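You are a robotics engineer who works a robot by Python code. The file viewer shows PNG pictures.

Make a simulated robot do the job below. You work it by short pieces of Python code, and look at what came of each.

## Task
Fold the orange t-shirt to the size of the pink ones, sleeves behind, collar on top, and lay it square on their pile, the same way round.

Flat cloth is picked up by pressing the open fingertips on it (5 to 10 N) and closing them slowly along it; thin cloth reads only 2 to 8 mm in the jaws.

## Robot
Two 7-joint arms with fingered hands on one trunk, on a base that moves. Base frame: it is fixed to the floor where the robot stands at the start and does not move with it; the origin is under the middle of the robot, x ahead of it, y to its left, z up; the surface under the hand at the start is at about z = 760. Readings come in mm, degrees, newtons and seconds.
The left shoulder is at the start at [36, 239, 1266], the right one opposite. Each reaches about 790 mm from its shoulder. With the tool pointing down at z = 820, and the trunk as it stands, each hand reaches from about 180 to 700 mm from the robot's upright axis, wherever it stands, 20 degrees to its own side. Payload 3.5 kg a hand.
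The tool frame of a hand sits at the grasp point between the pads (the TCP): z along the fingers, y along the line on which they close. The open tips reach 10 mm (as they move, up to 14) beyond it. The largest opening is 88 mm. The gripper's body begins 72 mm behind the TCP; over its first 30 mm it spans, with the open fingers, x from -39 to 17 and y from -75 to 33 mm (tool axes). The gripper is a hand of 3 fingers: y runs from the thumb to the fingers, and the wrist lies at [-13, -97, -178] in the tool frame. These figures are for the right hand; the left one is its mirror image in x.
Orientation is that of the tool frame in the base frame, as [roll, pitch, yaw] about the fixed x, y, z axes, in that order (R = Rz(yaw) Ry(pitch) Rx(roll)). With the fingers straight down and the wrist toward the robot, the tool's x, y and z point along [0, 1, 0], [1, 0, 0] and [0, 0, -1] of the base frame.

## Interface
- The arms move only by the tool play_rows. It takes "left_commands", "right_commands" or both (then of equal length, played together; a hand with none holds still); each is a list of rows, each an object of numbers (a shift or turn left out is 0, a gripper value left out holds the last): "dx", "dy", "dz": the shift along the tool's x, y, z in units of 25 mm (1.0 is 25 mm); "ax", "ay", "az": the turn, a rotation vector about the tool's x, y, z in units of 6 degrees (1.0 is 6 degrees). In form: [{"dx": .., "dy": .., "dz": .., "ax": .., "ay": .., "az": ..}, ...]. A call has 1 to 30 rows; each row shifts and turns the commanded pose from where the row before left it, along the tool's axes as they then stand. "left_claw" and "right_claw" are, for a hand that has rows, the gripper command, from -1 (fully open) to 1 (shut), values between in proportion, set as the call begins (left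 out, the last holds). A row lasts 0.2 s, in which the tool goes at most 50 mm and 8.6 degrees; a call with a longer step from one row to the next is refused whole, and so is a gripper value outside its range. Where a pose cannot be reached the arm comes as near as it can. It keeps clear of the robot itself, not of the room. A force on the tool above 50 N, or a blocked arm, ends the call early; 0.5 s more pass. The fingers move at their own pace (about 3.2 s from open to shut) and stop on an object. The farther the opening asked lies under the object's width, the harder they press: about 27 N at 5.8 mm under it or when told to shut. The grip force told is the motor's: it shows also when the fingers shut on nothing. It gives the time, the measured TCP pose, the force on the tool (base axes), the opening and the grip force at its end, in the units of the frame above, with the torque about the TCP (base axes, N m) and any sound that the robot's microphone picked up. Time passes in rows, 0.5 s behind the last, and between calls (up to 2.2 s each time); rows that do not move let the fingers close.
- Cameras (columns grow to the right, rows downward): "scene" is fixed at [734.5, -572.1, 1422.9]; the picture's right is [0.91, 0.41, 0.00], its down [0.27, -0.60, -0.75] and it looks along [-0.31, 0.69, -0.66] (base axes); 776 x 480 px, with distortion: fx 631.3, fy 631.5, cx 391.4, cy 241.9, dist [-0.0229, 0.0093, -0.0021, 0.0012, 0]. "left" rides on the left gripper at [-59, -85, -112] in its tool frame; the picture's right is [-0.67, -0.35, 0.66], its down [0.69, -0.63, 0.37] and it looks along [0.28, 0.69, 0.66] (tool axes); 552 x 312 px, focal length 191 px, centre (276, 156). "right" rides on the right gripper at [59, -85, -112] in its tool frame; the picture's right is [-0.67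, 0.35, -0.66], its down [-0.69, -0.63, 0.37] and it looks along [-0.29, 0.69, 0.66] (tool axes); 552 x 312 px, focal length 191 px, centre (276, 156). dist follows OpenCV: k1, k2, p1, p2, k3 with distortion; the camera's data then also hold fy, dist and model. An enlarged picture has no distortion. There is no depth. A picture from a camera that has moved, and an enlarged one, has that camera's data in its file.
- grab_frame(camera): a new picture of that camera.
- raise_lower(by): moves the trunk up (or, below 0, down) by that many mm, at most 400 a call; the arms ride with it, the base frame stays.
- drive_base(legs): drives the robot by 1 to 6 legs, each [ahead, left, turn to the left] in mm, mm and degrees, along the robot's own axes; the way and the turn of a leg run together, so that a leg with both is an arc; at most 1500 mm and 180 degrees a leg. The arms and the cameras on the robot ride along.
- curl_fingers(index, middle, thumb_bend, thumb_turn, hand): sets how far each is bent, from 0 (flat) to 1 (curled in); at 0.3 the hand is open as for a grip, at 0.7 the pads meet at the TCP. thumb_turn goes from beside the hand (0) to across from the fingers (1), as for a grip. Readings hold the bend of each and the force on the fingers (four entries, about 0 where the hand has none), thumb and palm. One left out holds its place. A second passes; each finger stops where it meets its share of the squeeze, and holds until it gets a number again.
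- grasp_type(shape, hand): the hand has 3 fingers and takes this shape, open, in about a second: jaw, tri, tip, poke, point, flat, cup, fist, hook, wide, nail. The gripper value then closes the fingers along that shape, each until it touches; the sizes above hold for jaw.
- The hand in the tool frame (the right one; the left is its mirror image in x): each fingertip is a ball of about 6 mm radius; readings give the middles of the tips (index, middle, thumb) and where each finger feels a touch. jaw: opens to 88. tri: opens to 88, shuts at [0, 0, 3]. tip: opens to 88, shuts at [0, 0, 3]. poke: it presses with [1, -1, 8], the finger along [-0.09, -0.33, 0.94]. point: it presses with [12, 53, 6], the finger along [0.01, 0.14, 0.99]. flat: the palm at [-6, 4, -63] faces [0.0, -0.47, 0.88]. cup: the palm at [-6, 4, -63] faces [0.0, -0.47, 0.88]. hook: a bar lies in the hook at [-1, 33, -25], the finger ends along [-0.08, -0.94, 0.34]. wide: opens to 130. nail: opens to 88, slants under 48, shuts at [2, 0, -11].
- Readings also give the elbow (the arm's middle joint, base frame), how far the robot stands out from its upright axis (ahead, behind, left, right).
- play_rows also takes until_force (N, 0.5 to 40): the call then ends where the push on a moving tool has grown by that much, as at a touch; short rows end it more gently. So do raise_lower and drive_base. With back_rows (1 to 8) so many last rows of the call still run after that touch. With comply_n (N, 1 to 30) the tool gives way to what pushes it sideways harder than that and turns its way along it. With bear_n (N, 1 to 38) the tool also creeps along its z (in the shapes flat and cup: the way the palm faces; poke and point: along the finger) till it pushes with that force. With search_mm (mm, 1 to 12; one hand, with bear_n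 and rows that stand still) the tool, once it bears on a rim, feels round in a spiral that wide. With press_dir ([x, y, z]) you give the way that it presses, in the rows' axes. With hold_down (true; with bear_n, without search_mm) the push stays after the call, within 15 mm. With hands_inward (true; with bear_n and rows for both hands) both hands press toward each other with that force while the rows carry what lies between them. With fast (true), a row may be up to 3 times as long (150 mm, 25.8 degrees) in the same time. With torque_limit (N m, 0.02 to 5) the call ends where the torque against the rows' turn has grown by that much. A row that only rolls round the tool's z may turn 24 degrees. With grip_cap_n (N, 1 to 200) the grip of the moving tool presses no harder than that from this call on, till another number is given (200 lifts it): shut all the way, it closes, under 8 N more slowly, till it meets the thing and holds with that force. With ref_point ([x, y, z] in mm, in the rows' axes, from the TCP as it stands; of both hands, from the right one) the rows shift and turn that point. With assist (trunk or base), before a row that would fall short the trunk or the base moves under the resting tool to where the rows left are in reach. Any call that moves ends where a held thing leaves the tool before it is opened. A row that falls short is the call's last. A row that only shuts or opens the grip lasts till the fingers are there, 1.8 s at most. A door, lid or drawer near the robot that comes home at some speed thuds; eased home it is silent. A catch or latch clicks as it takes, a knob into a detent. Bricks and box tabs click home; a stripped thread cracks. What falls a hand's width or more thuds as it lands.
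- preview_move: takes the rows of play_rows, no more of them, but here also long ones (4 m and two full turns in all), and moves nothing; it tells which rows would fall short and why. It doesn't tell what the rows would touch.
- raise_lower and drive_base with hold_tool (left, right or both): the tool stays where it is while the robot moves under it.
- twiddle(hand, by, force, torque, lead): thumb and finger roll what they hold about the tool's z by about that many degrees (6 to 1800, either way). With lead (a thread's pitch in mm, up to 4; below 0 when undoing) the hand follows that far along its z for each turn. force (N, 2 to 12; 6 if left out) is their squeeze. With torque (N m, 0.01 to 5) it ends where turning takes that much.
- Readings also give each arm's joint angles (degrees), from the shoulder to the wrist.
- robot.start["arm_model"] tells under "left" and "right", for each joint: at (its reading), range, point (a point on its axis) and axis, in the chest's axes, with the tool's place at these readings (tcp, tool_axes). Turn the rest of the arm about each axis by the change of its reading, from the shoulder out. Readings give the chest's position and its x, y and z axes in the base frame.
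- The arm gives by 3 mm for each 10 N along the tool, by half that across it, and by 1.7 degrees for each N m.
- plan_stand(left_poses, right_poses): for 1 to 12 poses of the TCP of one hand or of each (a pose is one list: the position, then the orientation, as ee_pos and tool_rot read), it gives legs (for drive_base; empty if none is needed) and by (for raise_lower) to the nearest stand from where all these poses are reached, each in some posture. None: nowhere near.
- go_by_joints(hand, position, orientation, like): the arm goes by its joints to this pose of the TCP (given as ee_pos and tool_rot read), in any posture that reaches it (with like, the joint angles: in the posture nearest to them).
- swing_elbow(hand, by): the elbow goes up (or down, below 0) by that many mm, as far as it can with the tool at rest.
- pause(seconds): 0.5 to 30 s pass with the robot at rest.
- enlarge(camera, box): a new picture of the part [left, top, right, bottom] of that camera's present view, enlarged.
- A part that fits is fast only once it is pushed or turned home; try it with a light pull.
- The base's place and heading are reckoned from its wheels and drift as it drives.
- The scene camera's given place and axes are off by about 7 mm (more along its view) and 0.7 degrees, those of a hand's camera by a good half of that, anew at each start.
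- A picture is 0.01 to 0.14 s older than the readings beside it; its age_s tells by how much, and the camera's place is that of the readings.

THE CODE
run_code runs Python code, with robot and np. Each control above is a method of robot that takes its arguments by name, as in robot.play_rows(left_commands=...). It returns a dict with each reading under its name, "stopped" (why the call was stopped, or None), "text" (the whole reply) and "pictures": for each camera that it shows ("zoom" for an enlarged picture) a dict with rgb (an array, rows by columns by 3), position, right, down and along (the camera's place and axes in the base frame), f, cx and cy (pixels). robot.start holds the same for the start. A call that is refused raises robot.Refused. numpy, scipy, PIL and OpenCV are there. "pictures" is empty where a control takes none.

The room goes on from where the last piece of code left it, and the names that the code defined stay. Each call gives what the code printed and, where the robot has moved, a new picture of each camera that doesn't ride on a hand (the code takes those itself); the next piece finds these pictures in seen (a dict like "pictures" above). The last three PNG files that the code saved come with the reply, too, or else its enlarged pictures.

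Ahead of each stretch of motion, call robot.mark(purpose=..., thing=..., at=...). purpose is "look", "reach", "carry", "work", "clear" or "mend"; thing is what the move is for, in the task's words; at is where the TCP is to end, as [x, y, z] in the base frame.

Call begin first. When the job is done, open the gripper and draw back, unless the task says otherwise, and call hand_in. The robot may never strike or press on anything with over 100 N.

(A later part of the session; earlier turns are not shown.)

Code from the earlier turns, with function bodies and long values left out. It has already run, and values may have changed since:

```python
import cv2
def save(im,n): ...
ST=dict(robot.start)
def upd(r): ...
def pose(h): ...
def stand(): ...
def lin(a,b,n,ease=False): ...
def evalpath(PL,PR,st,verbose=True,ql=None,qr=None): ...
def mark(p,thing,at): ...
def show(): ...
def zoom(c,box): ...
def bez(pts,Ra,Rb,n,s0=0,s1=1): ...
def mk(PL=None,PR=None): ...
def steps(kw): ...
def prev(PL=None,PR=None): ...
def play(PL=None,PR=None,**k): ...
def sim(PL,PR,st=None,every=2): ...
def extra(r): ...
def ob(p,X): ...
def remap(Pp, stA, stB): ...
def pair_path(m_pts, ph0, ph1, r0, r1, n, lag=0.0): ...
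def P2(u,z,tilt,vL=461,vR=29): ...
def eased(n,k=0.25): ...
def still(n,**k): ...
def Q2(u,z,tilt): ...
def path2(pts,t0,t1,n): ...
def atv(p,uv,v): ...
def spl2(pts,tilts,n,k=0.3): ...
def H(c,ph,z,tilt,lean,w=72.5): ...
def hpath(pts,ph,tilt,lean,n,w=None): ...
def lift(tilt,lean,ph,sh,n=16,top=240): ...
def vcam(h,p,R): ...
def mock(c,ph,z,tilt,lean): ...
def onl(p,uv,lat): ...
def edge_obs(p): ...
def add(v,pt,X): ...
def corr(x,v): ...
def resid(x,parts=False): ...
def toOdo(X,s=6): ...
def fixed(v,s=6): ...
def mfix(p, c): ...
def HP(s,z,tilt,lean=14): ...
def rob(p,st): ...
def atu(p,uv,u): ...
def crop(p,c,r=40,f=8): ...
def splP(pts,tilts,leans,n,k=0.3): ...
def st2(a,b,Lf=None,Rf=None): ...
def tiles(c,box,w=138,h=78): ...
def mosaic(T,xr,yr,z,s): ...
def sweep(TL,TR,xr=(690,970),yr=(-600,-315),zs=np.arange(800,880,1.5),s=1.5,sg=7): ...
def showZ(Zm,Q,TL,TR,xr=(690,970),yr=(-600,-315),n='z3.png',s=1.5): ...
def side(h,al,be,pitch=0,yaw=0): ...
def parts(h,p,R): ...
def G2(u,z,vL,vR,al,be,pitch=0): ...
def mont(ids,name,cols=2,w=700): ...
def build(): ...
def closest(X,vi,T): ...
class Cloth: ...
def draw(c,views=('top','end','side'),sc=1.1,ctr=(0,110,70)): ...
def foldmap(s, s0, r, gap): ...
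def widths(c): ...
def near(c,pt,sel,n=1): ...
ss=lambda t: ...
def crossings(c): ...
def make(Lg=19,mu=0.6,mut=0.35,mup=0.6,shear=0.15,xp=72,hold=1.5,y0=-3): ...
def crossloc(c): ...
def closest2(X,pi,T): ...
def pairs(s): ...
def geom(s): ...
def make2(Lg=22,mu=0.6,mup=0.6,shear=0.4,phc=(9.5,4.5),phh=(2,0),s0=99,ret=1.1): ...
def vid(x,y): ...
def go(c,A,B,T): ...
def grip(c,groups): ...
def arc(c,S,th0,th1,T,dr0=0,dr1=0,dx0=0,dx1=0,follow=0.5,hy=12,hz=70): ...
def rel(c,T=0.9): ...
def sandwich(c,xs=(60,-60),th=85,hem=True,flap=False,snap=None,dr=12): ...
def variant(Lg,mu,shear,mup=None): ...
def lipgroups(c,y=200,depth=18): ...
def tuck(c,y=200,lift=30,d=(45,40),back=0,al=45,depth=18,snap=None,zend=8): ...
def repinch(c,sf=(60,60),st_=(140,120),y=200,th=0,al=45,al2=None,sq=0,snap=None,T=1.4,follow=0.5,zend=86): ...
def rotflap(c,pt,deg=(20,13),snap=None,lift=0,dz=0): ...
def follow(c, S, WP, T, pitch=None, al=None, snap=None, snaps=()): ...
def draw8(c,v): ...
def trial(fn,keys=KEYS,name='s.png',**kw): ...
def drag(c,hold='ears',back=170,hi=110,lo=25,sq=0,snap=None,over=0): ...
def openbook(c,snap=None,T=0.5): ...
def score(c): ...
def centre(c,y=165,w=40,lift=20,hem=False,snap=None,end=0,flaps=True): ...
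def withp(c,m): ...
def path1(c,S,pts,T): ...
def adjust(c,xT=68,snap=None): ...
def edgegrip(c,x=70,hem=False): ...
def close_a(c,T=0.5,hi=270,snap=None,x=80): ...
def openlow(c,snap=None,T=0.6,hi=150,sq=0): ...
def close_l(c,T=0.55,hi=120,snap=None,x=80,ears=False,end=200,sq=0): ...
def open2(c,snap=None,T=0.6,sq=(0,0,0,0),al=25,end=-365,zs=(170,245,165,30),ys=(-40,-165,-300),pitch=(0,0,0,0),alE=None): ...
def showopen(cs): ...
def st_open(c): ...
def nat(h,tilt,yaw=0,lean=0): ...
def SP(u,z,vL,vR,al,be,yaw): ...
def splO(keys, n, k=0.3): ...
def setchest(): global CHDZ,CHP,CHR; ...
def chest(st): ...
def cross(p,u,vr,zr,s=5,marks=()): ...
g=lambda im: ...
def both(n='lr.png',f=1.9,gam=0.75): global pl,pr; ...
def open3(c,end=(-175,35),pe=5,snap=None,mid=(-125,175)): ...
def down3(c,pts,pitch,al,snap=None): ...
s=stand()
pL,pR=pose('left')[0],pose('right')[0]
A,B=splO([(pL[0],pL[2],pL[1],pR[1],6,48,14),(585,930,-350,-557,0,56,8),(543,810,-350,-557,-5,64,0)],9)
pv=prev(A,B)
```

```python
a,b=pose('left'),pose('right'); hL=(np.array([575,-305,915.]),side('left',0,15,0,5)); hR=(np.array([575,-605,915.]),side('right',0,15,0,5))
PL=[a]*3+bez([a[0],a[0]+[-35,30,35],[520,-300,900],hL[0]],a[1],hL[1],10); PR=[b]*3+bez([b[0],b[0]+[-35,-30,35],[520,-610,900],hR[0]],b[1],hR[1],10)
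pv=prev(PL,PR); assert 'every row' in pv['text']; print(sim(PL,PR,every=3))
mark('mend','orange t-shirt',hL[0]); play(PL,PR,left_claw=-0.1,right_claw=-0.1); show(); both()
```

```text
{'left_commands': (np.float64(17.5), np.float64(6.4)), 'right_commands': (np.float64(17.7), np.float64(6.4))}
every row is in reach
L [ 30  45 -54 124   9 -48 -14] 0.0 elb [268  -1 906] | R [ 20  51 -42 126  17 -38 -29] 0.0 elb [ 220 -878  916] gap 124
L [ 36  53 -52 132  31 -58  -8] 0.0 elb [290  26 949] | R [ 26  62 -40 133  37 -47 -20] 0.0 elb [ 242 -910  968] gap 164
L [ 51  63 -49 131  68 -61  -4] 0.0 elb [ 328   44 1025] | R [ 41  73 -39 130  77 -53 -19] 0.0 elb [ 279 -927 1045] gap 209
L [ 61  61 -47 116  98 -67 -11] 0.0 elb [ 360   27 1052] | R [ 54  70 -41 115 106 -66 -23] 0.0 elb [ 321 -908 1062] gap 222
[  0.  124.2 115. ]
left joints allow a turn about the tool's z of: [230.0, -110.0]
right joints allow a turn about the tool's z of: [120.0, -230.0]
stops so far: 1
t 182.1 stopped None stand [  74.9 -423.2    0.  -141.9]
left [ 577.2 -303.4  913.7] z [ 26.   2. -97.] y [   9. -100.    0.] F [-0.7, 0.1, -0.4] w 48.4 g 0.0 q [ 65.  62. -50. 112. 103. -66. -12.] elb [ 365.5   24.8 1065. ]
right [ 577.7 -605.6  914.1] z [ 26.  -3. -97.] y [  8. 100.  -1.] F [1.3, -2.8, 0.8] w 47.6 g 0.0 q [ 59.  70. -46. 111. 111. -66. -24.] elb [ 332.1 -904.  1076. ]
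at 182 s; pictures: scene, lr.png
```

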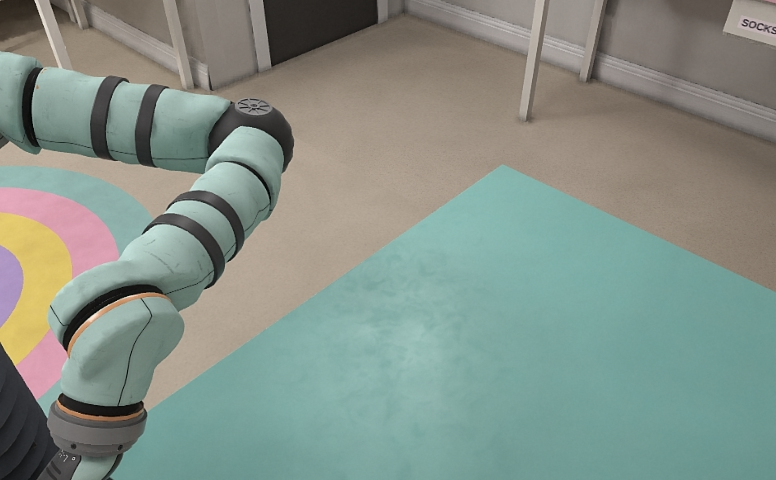

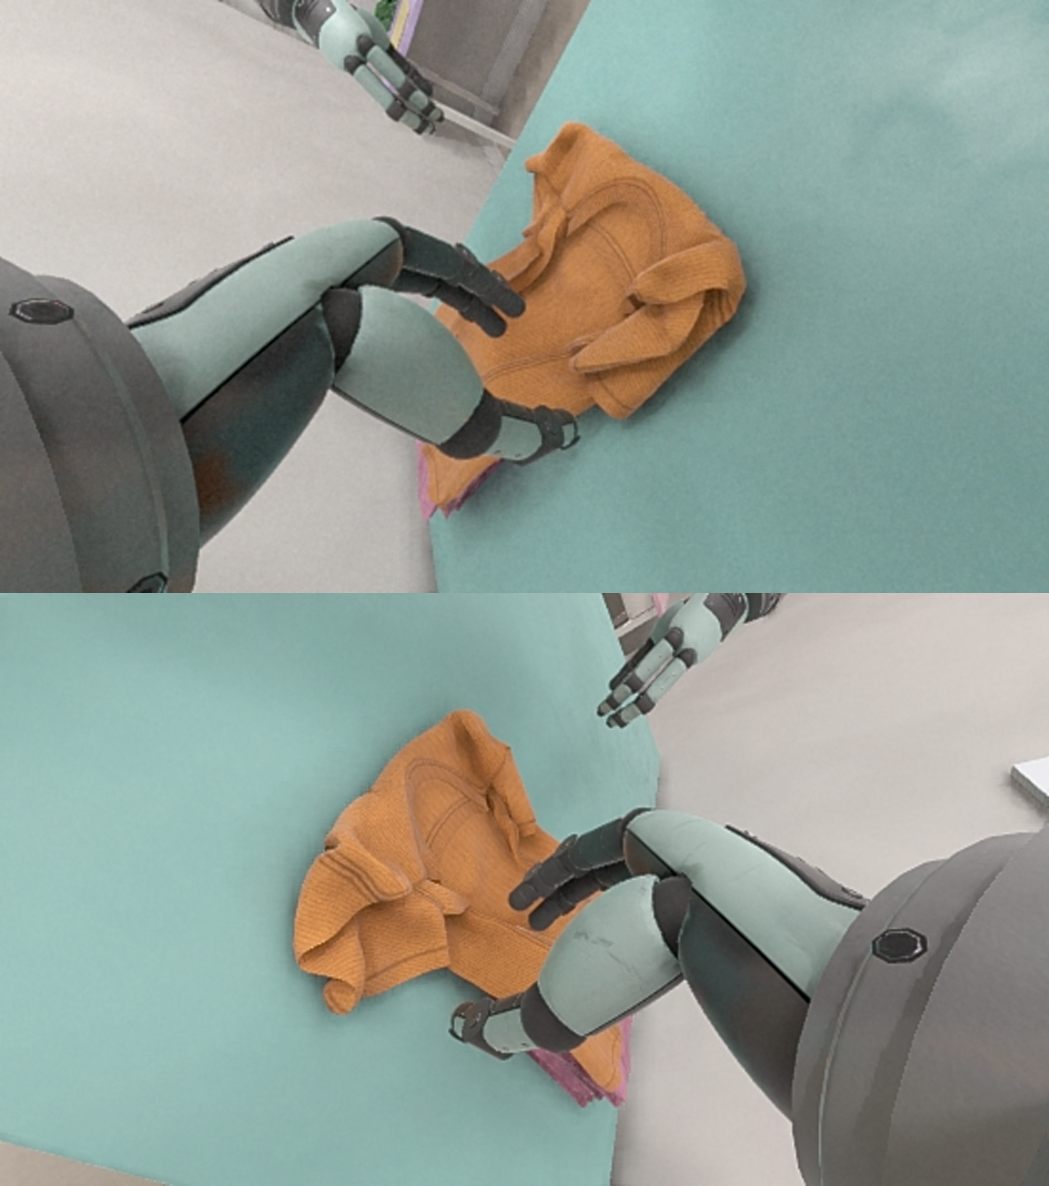

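```python
z1=zoom('left',(215,50,410,280)); z2=zoom('right',(140,50,345,280))
print(z1['rgb'].shape)
TLs=tiles('left',(215,55,405,280)); TRs=tiles('right',(145,55,340,280))
def og(T,xr,yr,z,s=2.2):
    im=mosaic(T,xr,yr,z,s).astype(np.uint8); im=(255*(im/255.)**0.85).astype(np.uint8); ov=im.copy()
    for x in range(int(np.ceil(xr[0]/50)*50),xr[1],50): r=int((xr[1]-x)*s); cv2.line(ov,(0,r),(im.shape[1],r),(255,255,255),1); cv2.putText(im,str(x),(2,r-2),0,0.45,(0,0,255),1)
    for y in range(int(np.ceil(yr[0]/50)*50),yr[1],50): c=int((yr[1]-y)*s); cv2.line(ov,(c,0),(c,im.shape[0]),(255,255,255),1); cv2.putText(im,str(y),(c+2,12),0,0.45,(0,0,255),1)
    return cv2.addWeighted(im,0.78,ov,0.22,0)
save(np.hstack([og(T,(480,800),(-680,-300),780) for T in(TLs,TRs)]),'o.png')
```

```text
(312, 552, 3)
at 182 s; pictures: o.png
```

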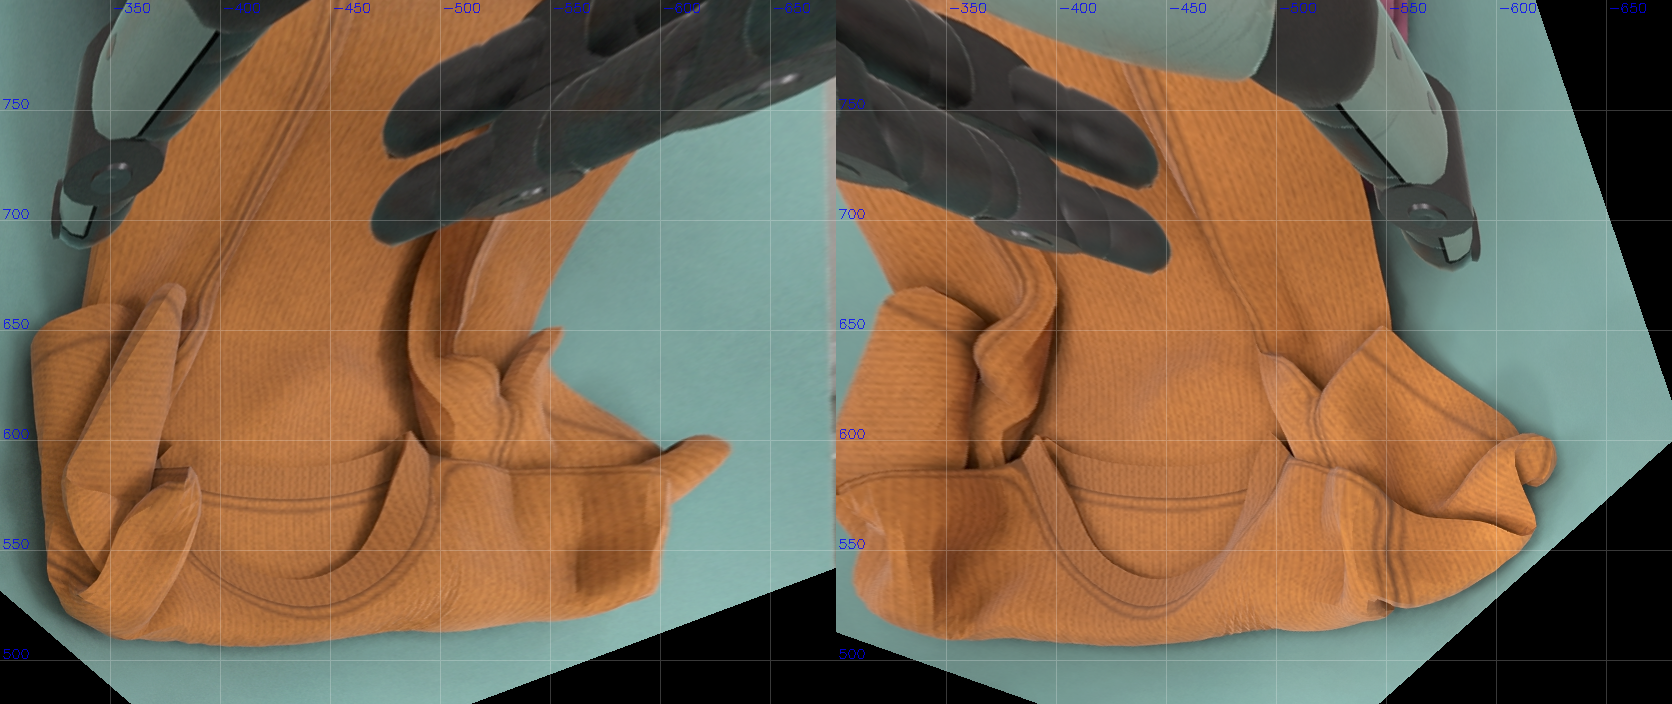

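```python
xr,yr=(495,700),(-640,-305); Zm,Q=sweep(TLs,TRs,xr,yr,np.arange(761,822,1.0),s=2,sg=4)
good=Q>0.2; a=cv2.applyColorMap(np.clip((Zm-760)/50*255,0,255).astype(np.uint8),cv2.COLORMAP_TURBO)[...,::-1].copy(); a[~good]=0
save(np.hstack([a,mosaic(TRs,xr,yr,780,2).astype(np.uint8)]),'z.png')
vs=list(range(-330,-625,-15)); print('   ',*['%4d'%v for v in vs])
for u in range(680,500,-12): print(u,*[('%4d'%Zm[int((xr[1]-u)*2),int((yr[1]-v)*2)] if good[int((xr[1]-u)*2),int((yr[1]-v)*2)] else '   .') for v in vs])
save(np.hstack([og(T,(740,980),(-600,-320),828,2.2) for T in(TLs,TRs)]),'o.png')
print(TLs[0]['position'],TRs[0]['position'])
```

```text
-330 -345 -360 -375 -390 -405 -420 -435 -450 -465 -480 -495 -510 -525 -540 -555 -570 -585 -600 -615
680    .  776    .    .  765    .    .    .  799    .    .    .    .    .    .    .    .  811  816    .
668  810    .  779  763  772  779    .    .    .  799    .    .    .    .  773    .  764    .  814    .
656  771  773  768  767  772  779    .  816  768  769  809    .    .    .  770    .  777    .    .  765
644  771  797  776  790  781  767  763  767  816  778    .    .    .  781  764    .    .  761    .  762
632  771  770  808  780  775  763  773  761  771    .    .    .  787  782  787  762    .  767    .  761
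620  771  769  801  783  773  766  767  788  815  767  787  776  786  776    .    .  767  796  765  812
608  774  801  797  788  766  766  773  816  763  766  771  775  785  789  787  772    .  771    .  791
596  816  800  796  775  775  769  776  782  779  767  769  767  785  796  786  763    .    .  785    .
584  799  799    .    .  800  767  767  765  765  770  775  767  782  783  790    .  809    .  796  763
572  784  787  807    .  812  768  768  768  768  768  769  788    .    .  761  781    .    .  820  766
560  789  782  763  806  779  781  768  763  775  775  774  785  783  763  796  787    .    .  792  770
548  762  781  790  789  772  775  770  769  774  774  786    .    .  761  793  793    .    .    .    .
536  819  772  812    .    .  774    .  774  819    .  767  781  791    .  800  790    .  782  770  816
524  787    .  781  786    .  769  777  778  781  784    .  803  800    .  798  779  783  810  811    .
512  801  801  781  772  773  772  777  768  773  773  774  772  773  777  777  814    .  789    .    .
[ 481.7 -227.3 1003.5] [ 489.7 -683.6 1010.2]
at 182 s; pictures: z.png, o.png
```

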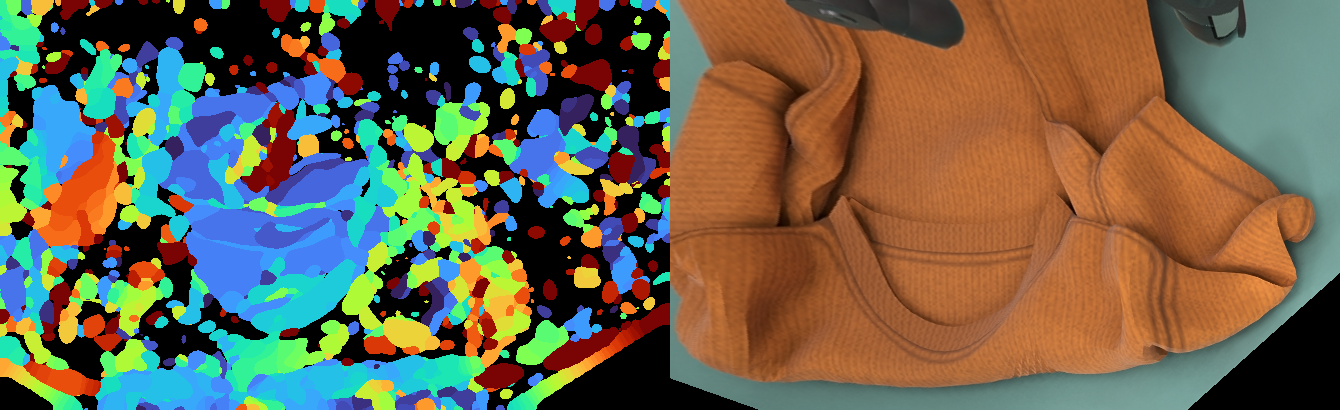

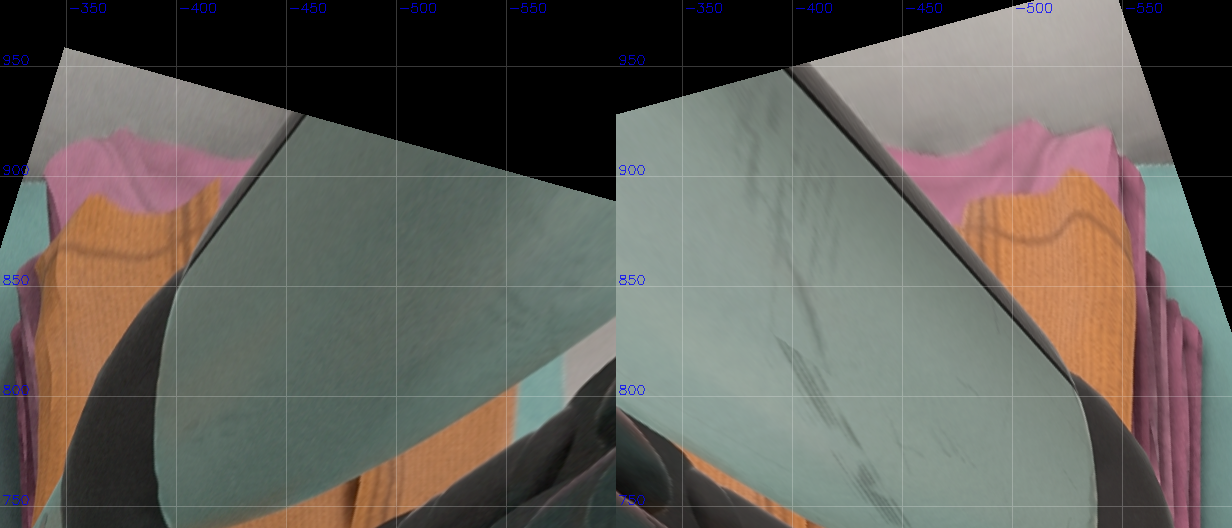

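```python
def NP(u,z,vL,vR,tilt=0,lean=18,yaw=0,uR=None,zR=None): return (np.array([u,vL,z],float),nat('left',tilt,yaw,lean)),(np.array([uR or u,vR,zR or z],float),nat('right',tilt,yaw,lean))
h=NP(585,845,-372,-520,0,18)
PL=bez([pose('left')[0],[585,-330,880],h[0][0]],pose('left')[1],h[0][1],13); PR=bez([pose('right')[0],[585,-570,880],h[1][0]],pose('right')[1],h[1][1],13)
pv=prev(PL,PR); assert 'every row' in pv['text']; print(sim(PL,PR,every=3))
mark('mend','orange t-shirt',h[0][0]); play(PL,PR,left_claw=0.1,right_claw=0.1); show(); both()
```

```text
{'left_commands': (np.float64(9.8), np.float64(9.0)), 'right_commands': (np.float64(11.1), np.float64(9.0))}
every row is in reach
L [ 63  60 -51 113  92 -63   6] 0.0 elb [ 366   21 1051] | R [ 58  68 -47 112 101 -60  -6] 0.0 elb [ 334 -900 1065] gap 205
L [ 58  55 -49 115  75 -67  40] 0.0 elb [ 365    8 1018] | R [ 54  63 -45 115  81 -61  30] 0.0 elb [ 336 -889 1035] gap 180
L [ 54  47 -47 115  62 -79  74] 0.0 elb [366 -19 979] | R [ 50  55 -44 117  66 -72  67] 0.0 elb [ 341 -865  994] gap 148
L [ 52  39 -46 114  57 -90  98] 0.0 elb [366 -47 951] | R [ 48  47 -44 117  59 -85  93] 0.0 elb [ 346 -838  964] gap 74
[  0.   74.  112.3]
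Traceback (most recent call last):
  File "code124", line 6, in <module>
    mark('mend','orange t-shirt',h[0][0]); play(PL,PR,left_claw=0.1,right_claw=0.1); show(); both()
                                           ~~~~^^^^^^^^^^^^^^^^^^^^^^^^^^^^^^^^^^^^
  File "code16", line 19, in play
    r=upd(robot.play_rows(**mk(PL,PR),**k))
          ~~~~~~~~~~~~~~~^^^^^^^^^^^^^^^^^
Refused: row 6 steps farther than a row can; nothing moved
at 182 s; pictures: scene
```

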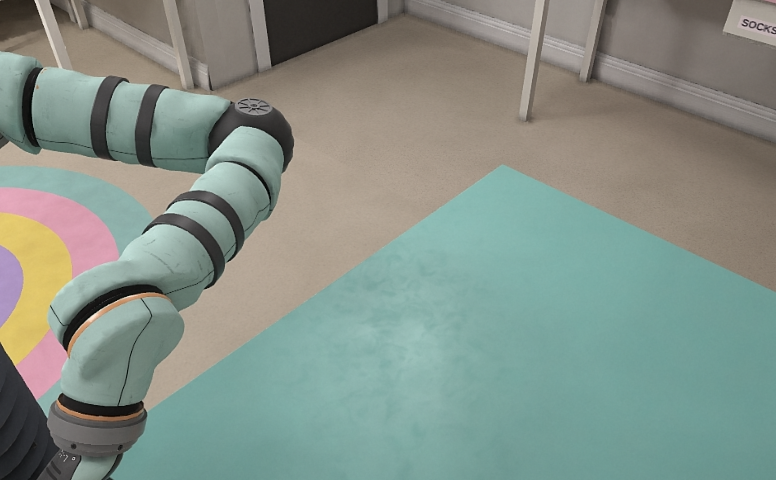

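```python
PL=bez([pose('left')[0],[585,-330,880],h[0][0]],pose('left')[1],h[0][1],15); PR=bez([pose('right')[0],[585,-570,880],h[1][0]],pose('right')[1],h[1][1],15)
print(steps(mk(PL,PR))); play(PL,PR,left_claw=0.1,right_claw=0.1); show(); both()
```

```text
{'left_commands': (np.float64(8.5), np.float64(7.8)), 'right_commands': (np.float64(9.6), np.float64(7.8))}
left joints allow a turn about the tool's z of: [300.0, -50.0]
right joints allow a turn about the tool's z of: [50.0, -50.0]
stops so far: 1
t 185.5 stopped None stand [  74.9 -423.2    0.  -141.9]
left [ 584.8 -371.8  844.7] z [ -1. -31. -95.] y [100.   0.  -1.] F [-0.5, -1.0, -0.1] w 39.4 g 0.1 q [ 55.  42. -51. 114.  58. -90. 106.] elb [375.8 -43.6 969. ]
right [ 585.4 -519.5  845.4] z [ -0.  31. -95.] y [100.   0.  -0.] F [0.7, -3.8, 1.0] w 39.0 g 0.0 q [ 52.  50. -49. 117.  59. -84. 102.] elb [ 355.8 -841.6  982. ]
at 185 s; pictures: scene, lr.png
```

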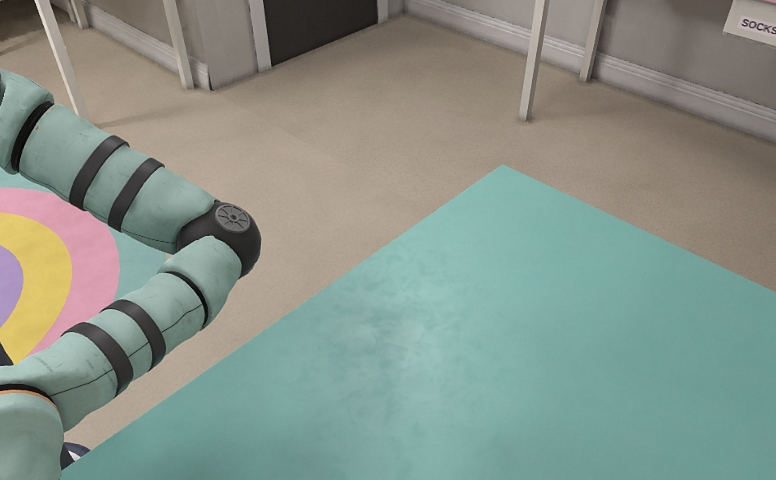

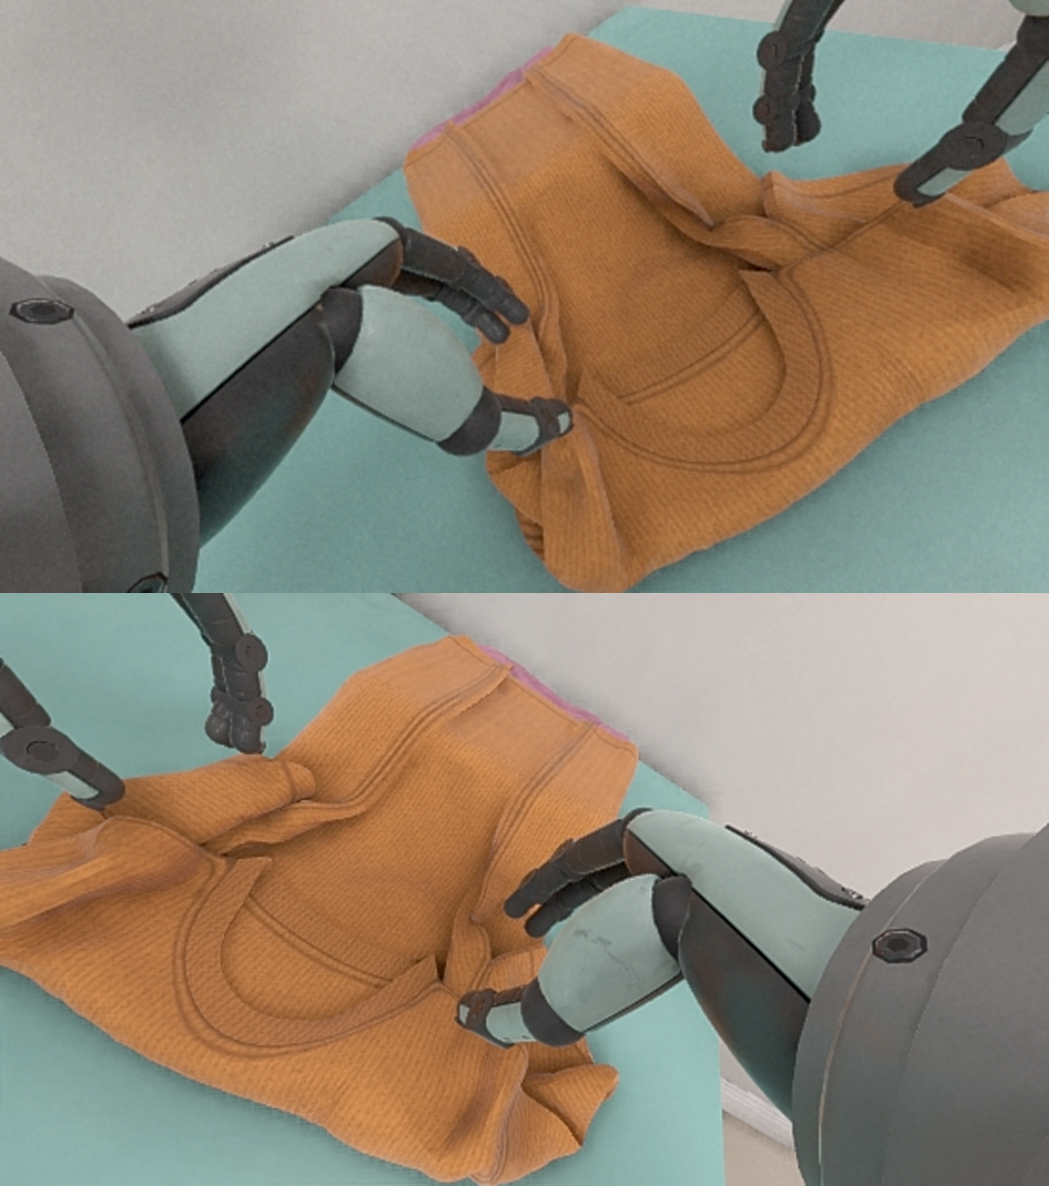

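```python
TL2=tiles('left',(200,10,552,312)); TR2=tiles('right',(0,15,345,312))
xr,yr=(495,700),(-640,-305); Zm,Q=sweep(TL2,TR2,xr,yr,np.arange(761,826,1.0),s=2,sg=4)
good=Q>0.25; a=cv2.applyColorMap(np.clip((Zm-760)/55*255,0,255).astype(np.uint8),cv2.COLORMAP_TURBO)[...,::-1].copy(); a[~good]=0
vs=list(range(-330,-625,-12)); print('   ',*['%4d'%v for v in vs])
for u in range(660,505,-10): print(u,*[('%4d'%Zm[int((xr[1]-u)*2),int((yr[1]-v)*2)] if good[int((xr[1]-u)*2),int((yr[1]-v)*2)] else '   .') for v in vs])
save(np.vstack([np.hstack([a,a*0]),np.hstack([og(T,xr,yr,790,2) for T in(TL2,TR2)])]),'z.png')
z1=zoom('left',(380,60,552,190)); z2=zoom('right',(0,80,172,210)); z3=zoom('left',(230,160,370,312)); z4=zoom('right',(200,160,340,312))
save(np.vstack([np.hstack([z1['rgb'],z2['rgb']]),np.hstack([z3['rgb'],z4['rgb']])]),'zz.png')
```

```text
-330 -342 -354 -366 -378 -390 -402 -414 -426 -438 -450 -462 -474 -486 -498 -510 -522 -534 -546 -558 -570 -582 -594 -606 -618
660  796  770  805    .    .  783  779  771  770  770  770  770  769  779  761  761    .    .  783    .    .    .    .    .    .
650    .    .    .    .    .  786  769  768  768  768  769  770  769  778  783  777    .  777    .  772    .  761    .    .    .
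640  788    .    .    .  789  775  768  768  768  780  776  771  780  819  783  776  814  777    .    .  805    .  781    .    .
630    .    .    .  801  788  761  767  768  779  771  772  777  762  780  777  791  796  778    .  769  782    .    .    .    .
620    .    .  803  809  774  768  768  768  764  771  783  768  768  767  776  780  787  792  799    .  766  764    .    .    .
610    .    .  807  816  774  762  768  768  763  769  768  768  768  768  776  789  788    .    .  815    .    .  812    .    .
600    .    .  808  817  775  810  785  768  799  768  768  790  779  775  778  789  787    .    .  809    .    .    .    .    .
590    .    .    .  821  776  776  771  770  803  764  764  764  764  777  778    .  801    .    .    .    .    .    .    .    .
580    .    .    .    .  775  774  776  776  782  782  787  807  761    .  780    .  784    .    .  810    .    .    .    .    .
570    .    .    .  763  774  773  772  782  787  810  810  764    .    .  782  772  780  775  768  778    .    .    .    .    .
560  790  765    .    .  775  774  773  771  782  806  771  777  773  810  784  779  781  762  769  808  805  795    .    .    .
550    .  800  772  794  776  775  774  771  771  772  772  772  802  785  775  768  787  769  768  795    .    .    .  764    .
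540    .  812  800  811  777  777  778  781  782  789  766    .  783  786  793  775  782  788  795    .    .    .    .    .    .
530    .    .    .  782    .  813  779  781  783  790  774  781  784    .  764  799  799  784    .    .    .    .    .    .    .
520    .    .    .  783  784  783  781  781  787  794  773  781    .    .    .    .    .    .    .  769  762    .    .    .    .
510    .    .  764  772  779  783  797  806  810  762  761  761  761  761    .    .    .  785  778    .    .    .    .    .    .
at 185 s; pictures: z.png, zz.png
```

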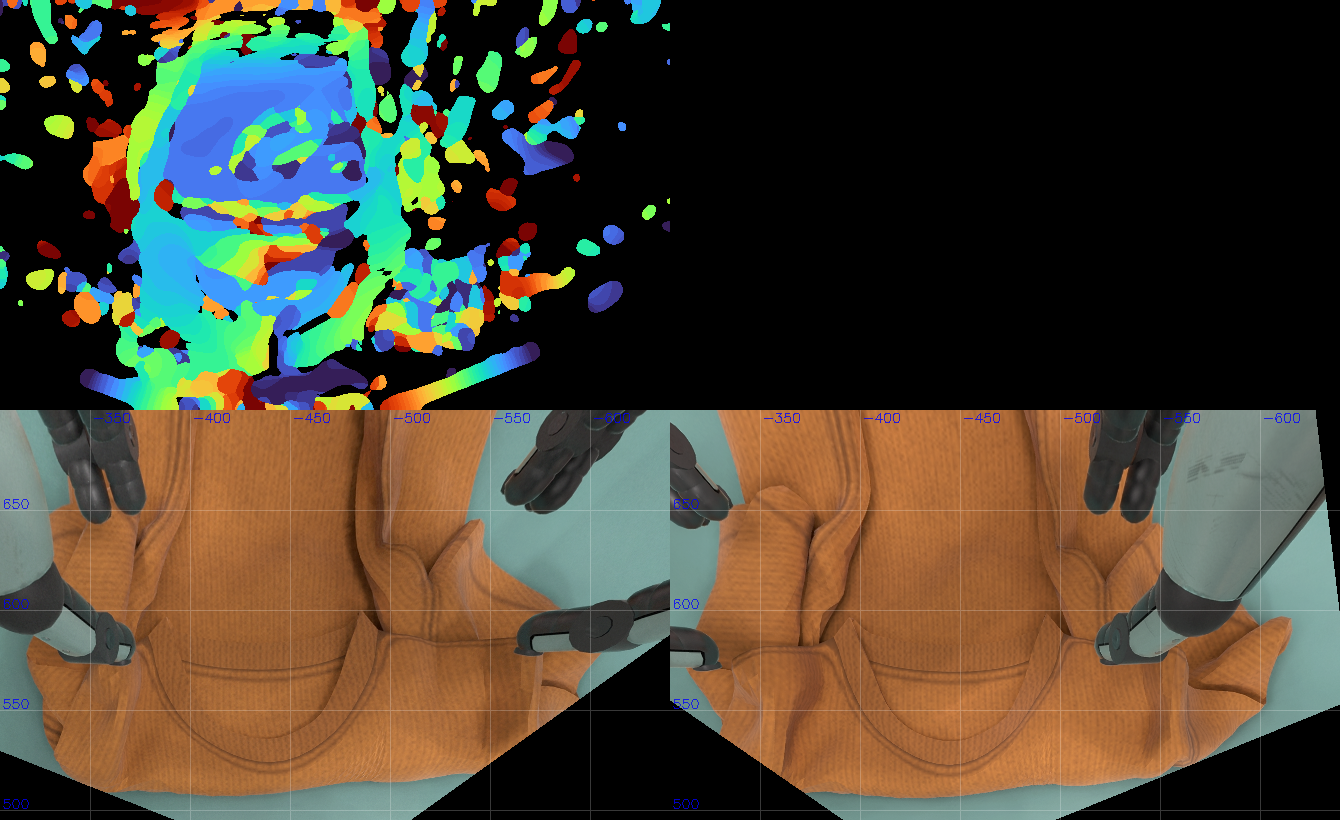

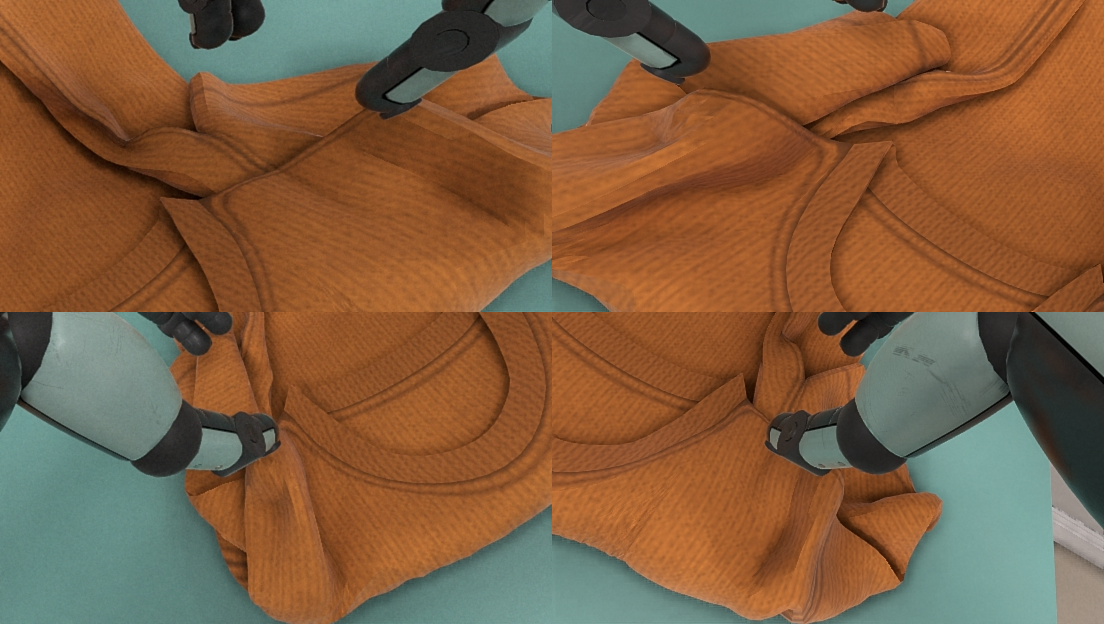

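```python
RL,RR=nat('left',0,25,12),nat('right',0,25,12)
gL=(np.array([590.5,-389,780.]),RL); gR=(np.array([592.5,-492,780.]),RR)
PL=bez([pose('left')[0],[590,-387,815],gL[0]],pose('left')[1],RL,7); PR=bez([pose('right')[0],[592,-495,815],gR[0]],pose('right')[1],RR,7)
eL=(gL[0]-RL[:,1]*14,RL); eR=(gR[0]-RR[:,1]*14,RR)
pv=prev(PL,PR); assert 'every row' in pv['text']; print(sim(PL,PR,every=3),RL[:,1].round(2))
mark('mend','orange t-shirt',gL[0]); play(PL,PR,left_claw=0.34,right_claw=0.34); show(); both()
```

```text
{'left_commands': (np.float64(12.4), np.float64(4.8)), 'right_commands': (np.float64(13.2), np.float64(4.8))}
every row is in reach
L [ 56  41 -54 108  56 -79  90] 0.0 elb [378 -48 966] | R [ 53  47 -53 111  58 -74  86] 0.0 elb [ 362 -829  976] gap 55
L [ 56  40 -58 101  58 -67  71] 0.0 elb [380 -54 965] | R [ 54  45 -56 103  60 -64  67] 0.0 elb [ 368 -819  973] gap 64
[  0.   54.7 101.5] [ 0.9 -0.4  0. ]
left joints allow a turn about the tool's z of: [130.0, -90.0]
right joints allow a turn about the tool's z of: [80.0, -260.0]
stops so far: 1
t 187.3 stopped None stand [  74.9 -423.2    0.  -141.9]
left [ 590.6 -389.1  780.8] z [ -8. -19. -98.] y [ 90. -43.   1.] F [-0.2, 0.4, -1.0] w 28.9 g 0.1 q [ 56.  40. -58. 101.  58. -66.  68.] elb [378.8 -52.1 965. ]
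right [ 592.5 -492.5  779.4] z [ -8.  19. -98.] y [91. 42.  1.] F [0.0, -1.5, 2.1] w 28.5 g 0.1 q [ 54.  45. -57. 103.  60. -63.  64.] elb [ 367.1 -819.6  972. ]
at 187 s; pictures: scene, lr.png
```

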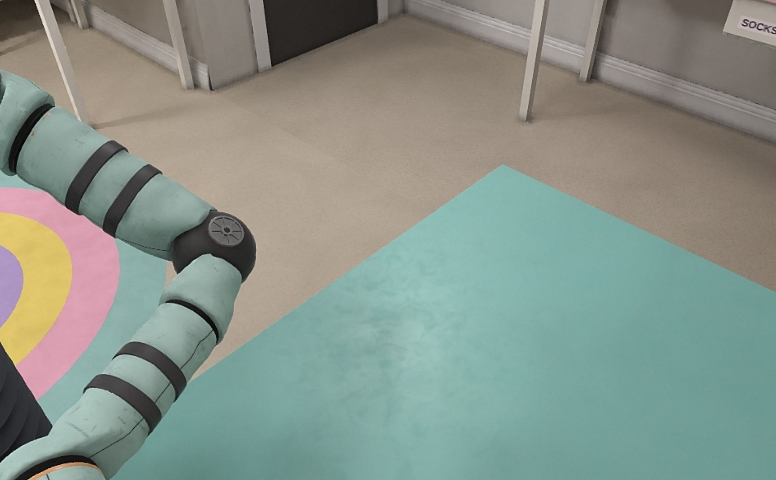

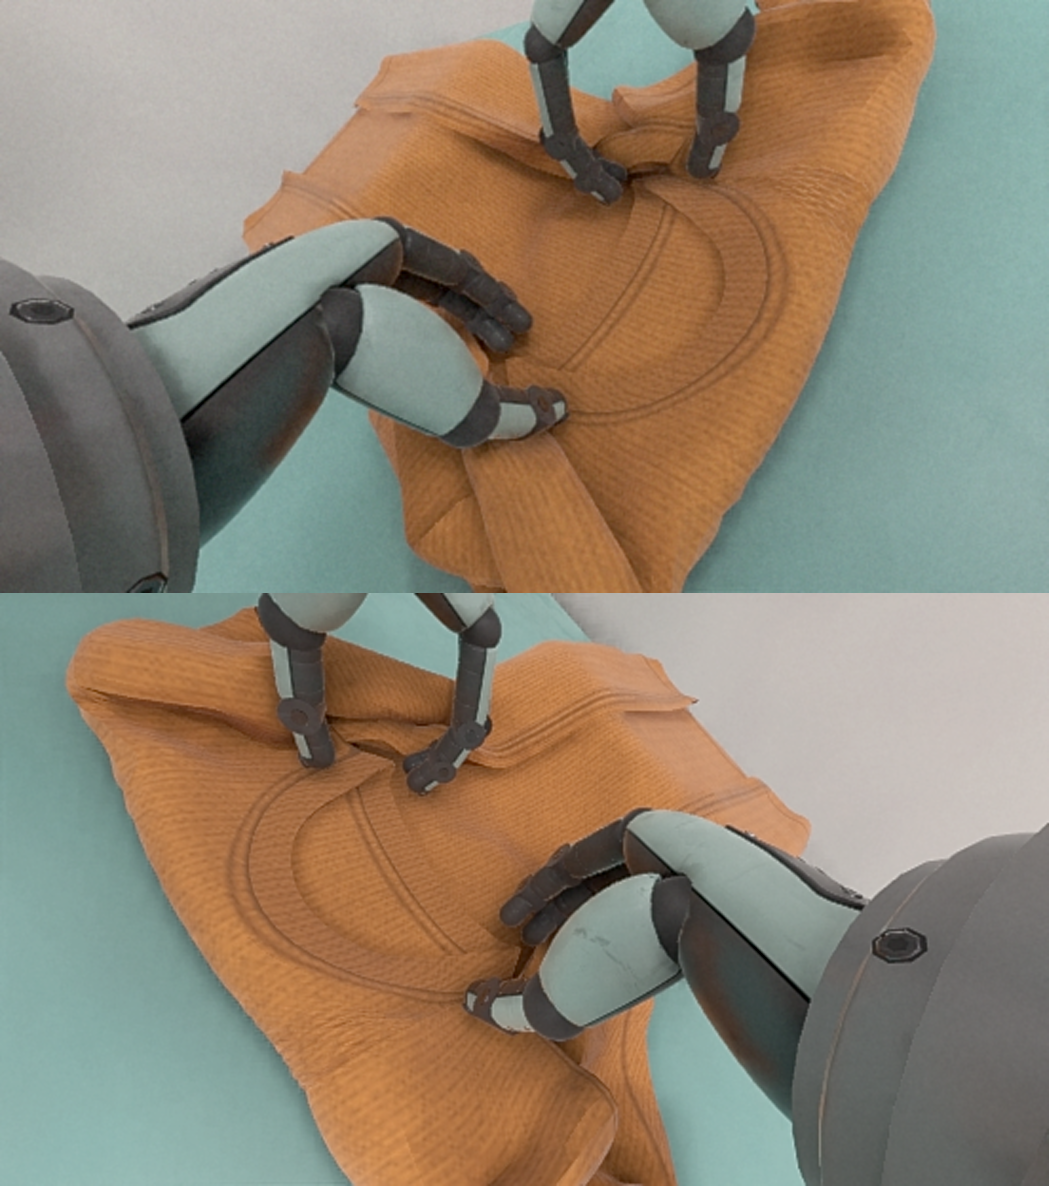

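```python
eL=(eL[0]-[0,0,1],RL)
PL=lin(pose('left'),eL,5)+[eL]*2+lin(eL,(eL[0]+[-25,0,30],RL),3); PR=lin(pose('right'),eR,5)+[eR]*2+lin(eR,(eR[0]+[-25,0,30],RR),3)
mark('mend','orange t-shirt',[440,-383,786]); play(PL,PR,left_claw=1,right_claw=1); show(); both()
```

```text
left joints allow a turn about the tool's z of: [280.0, -60.0]
right joints allow a turn about the tool's z of: [70.0, -280.0]
stops so far: 1
t 189.7 stopped None stand [  74.9 -423.2    0.  -141.9]
left [ 553.3 -382.7  808.3] z [ -9. -19. -98.] y [ 90. -43.  -0.] F [-1.2, -1.2, -1.8] w 0.0 g 26.8 q [ 55.  44. -57. 113.  60. -73.  76.] elb [370.9 -32.7 973. ]
right [ 554.6 -497.6  809.8] z [ -9.  19. -98.] y [91. 42. -1.] F [0.8, -0.6, 0.8] w 0.0 g 21.6 q [ 54.  50. -56. 115.  62. -70.  72.] elb [ 358.6 -840.6  984. ]
at 190 s; pictures: scene, lr.png
```

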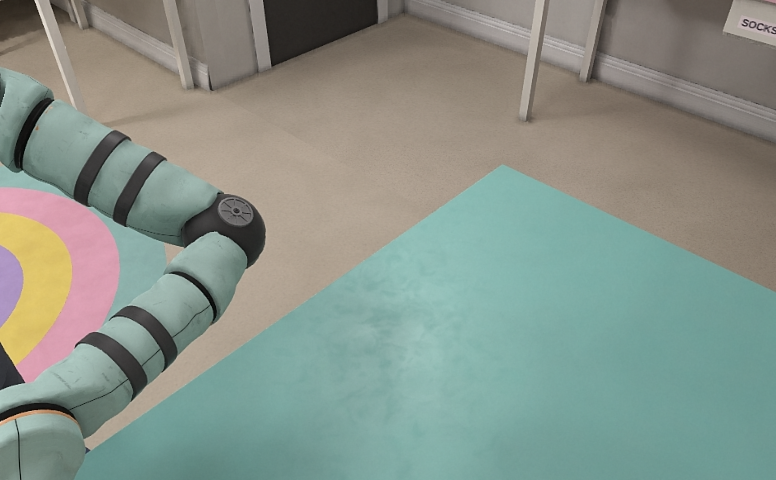

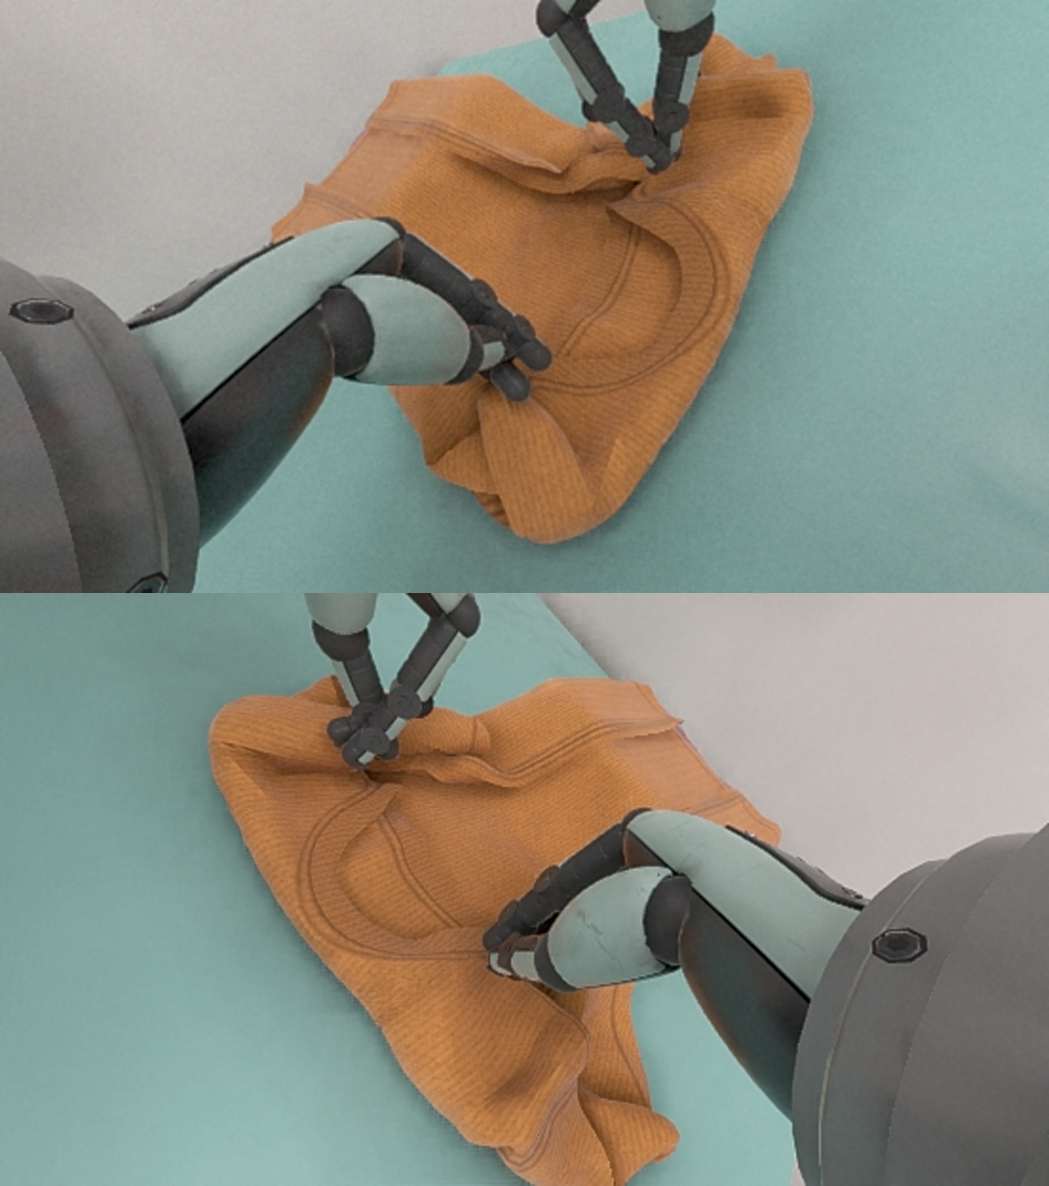

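```python
hL=(np.array([560,-358,848.]),side('left',0,-8,0,8)); hR=(np.array([560,-550,848.]),side('right',0,-8,0,8))
PL=bez([pose('left')[0],[555,-378,850],hL[0]],pose('left')[1],hL[1],10); PR=bez([pose('right')[0],[555,-510,850],hR[0]],pose('right')[1],hR[1],10)
pv=prev(PL,PR); assert 'every row' in pv['text']; print(sim(PL,PR,every=3))
mark('mend','orange t-shirt',hL[0]); play(PL,PR,left_claw=-0.05,right_claw=-0.05); show(); both()
```

```text
{'left_commands': (np.float64(7.3), np.float64(7.3)), 'right_commands': (np.float64(8.5), np.float64(7.4))}
every row is in reach
L [ 58  47 -56 110  72 -66  54] 0.0 elb [379 -25 992] | R [ 56  53 -55 112  76 -63  49] 0.0 elb [ 362 -850 1003] gap 77
L [ 60  47 -52 103  95 -68  20] 0.0 elb [384 -27 999] | R [ 56  53 -49 105 100 -67  13] 0.0 elb [ 363 -852 1008] gap 91
L [ 61  44 -49  95 111 -78  -3] 0.0 elb [ 392  -39 1000] | R [ 57  52 -46  97 117 -79  -9] 0.0 elb [ 369 -845 1009] gap 114
[ 0.  77.1 95.3]
left joints allow a turn about the tool's z of: [80.0, -170.0]
right joints allow a turn about the tool's z of: [130.0, -70.0]
stops so far: 1
t 194.4 stopped None stand [  74.9 -423.2    0.  -141.9]
left [ 559.6 -359.   848.6] z [-13.  -2. -99.] y [ 14. -99.   0.] F [0.5, 1.5, -1.6] w 47.2 g 0.1 q [ 66.  48. -56.  96. 115. -73.  -8.] elb [ 398.8  -33.4 1025. ]
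right [ 559.8 -549.9  848.9] z [-13.   2. -99.] y [14. 99.  0.] F [0.8, 0.4, 1.0] w 46.8 g 0.0 q [ 62.  56. -53.  97. 122. -74. -15.] elb [ 374.6 -853.  1034. ]
at 194 s; pictures: scene, lr.png
```

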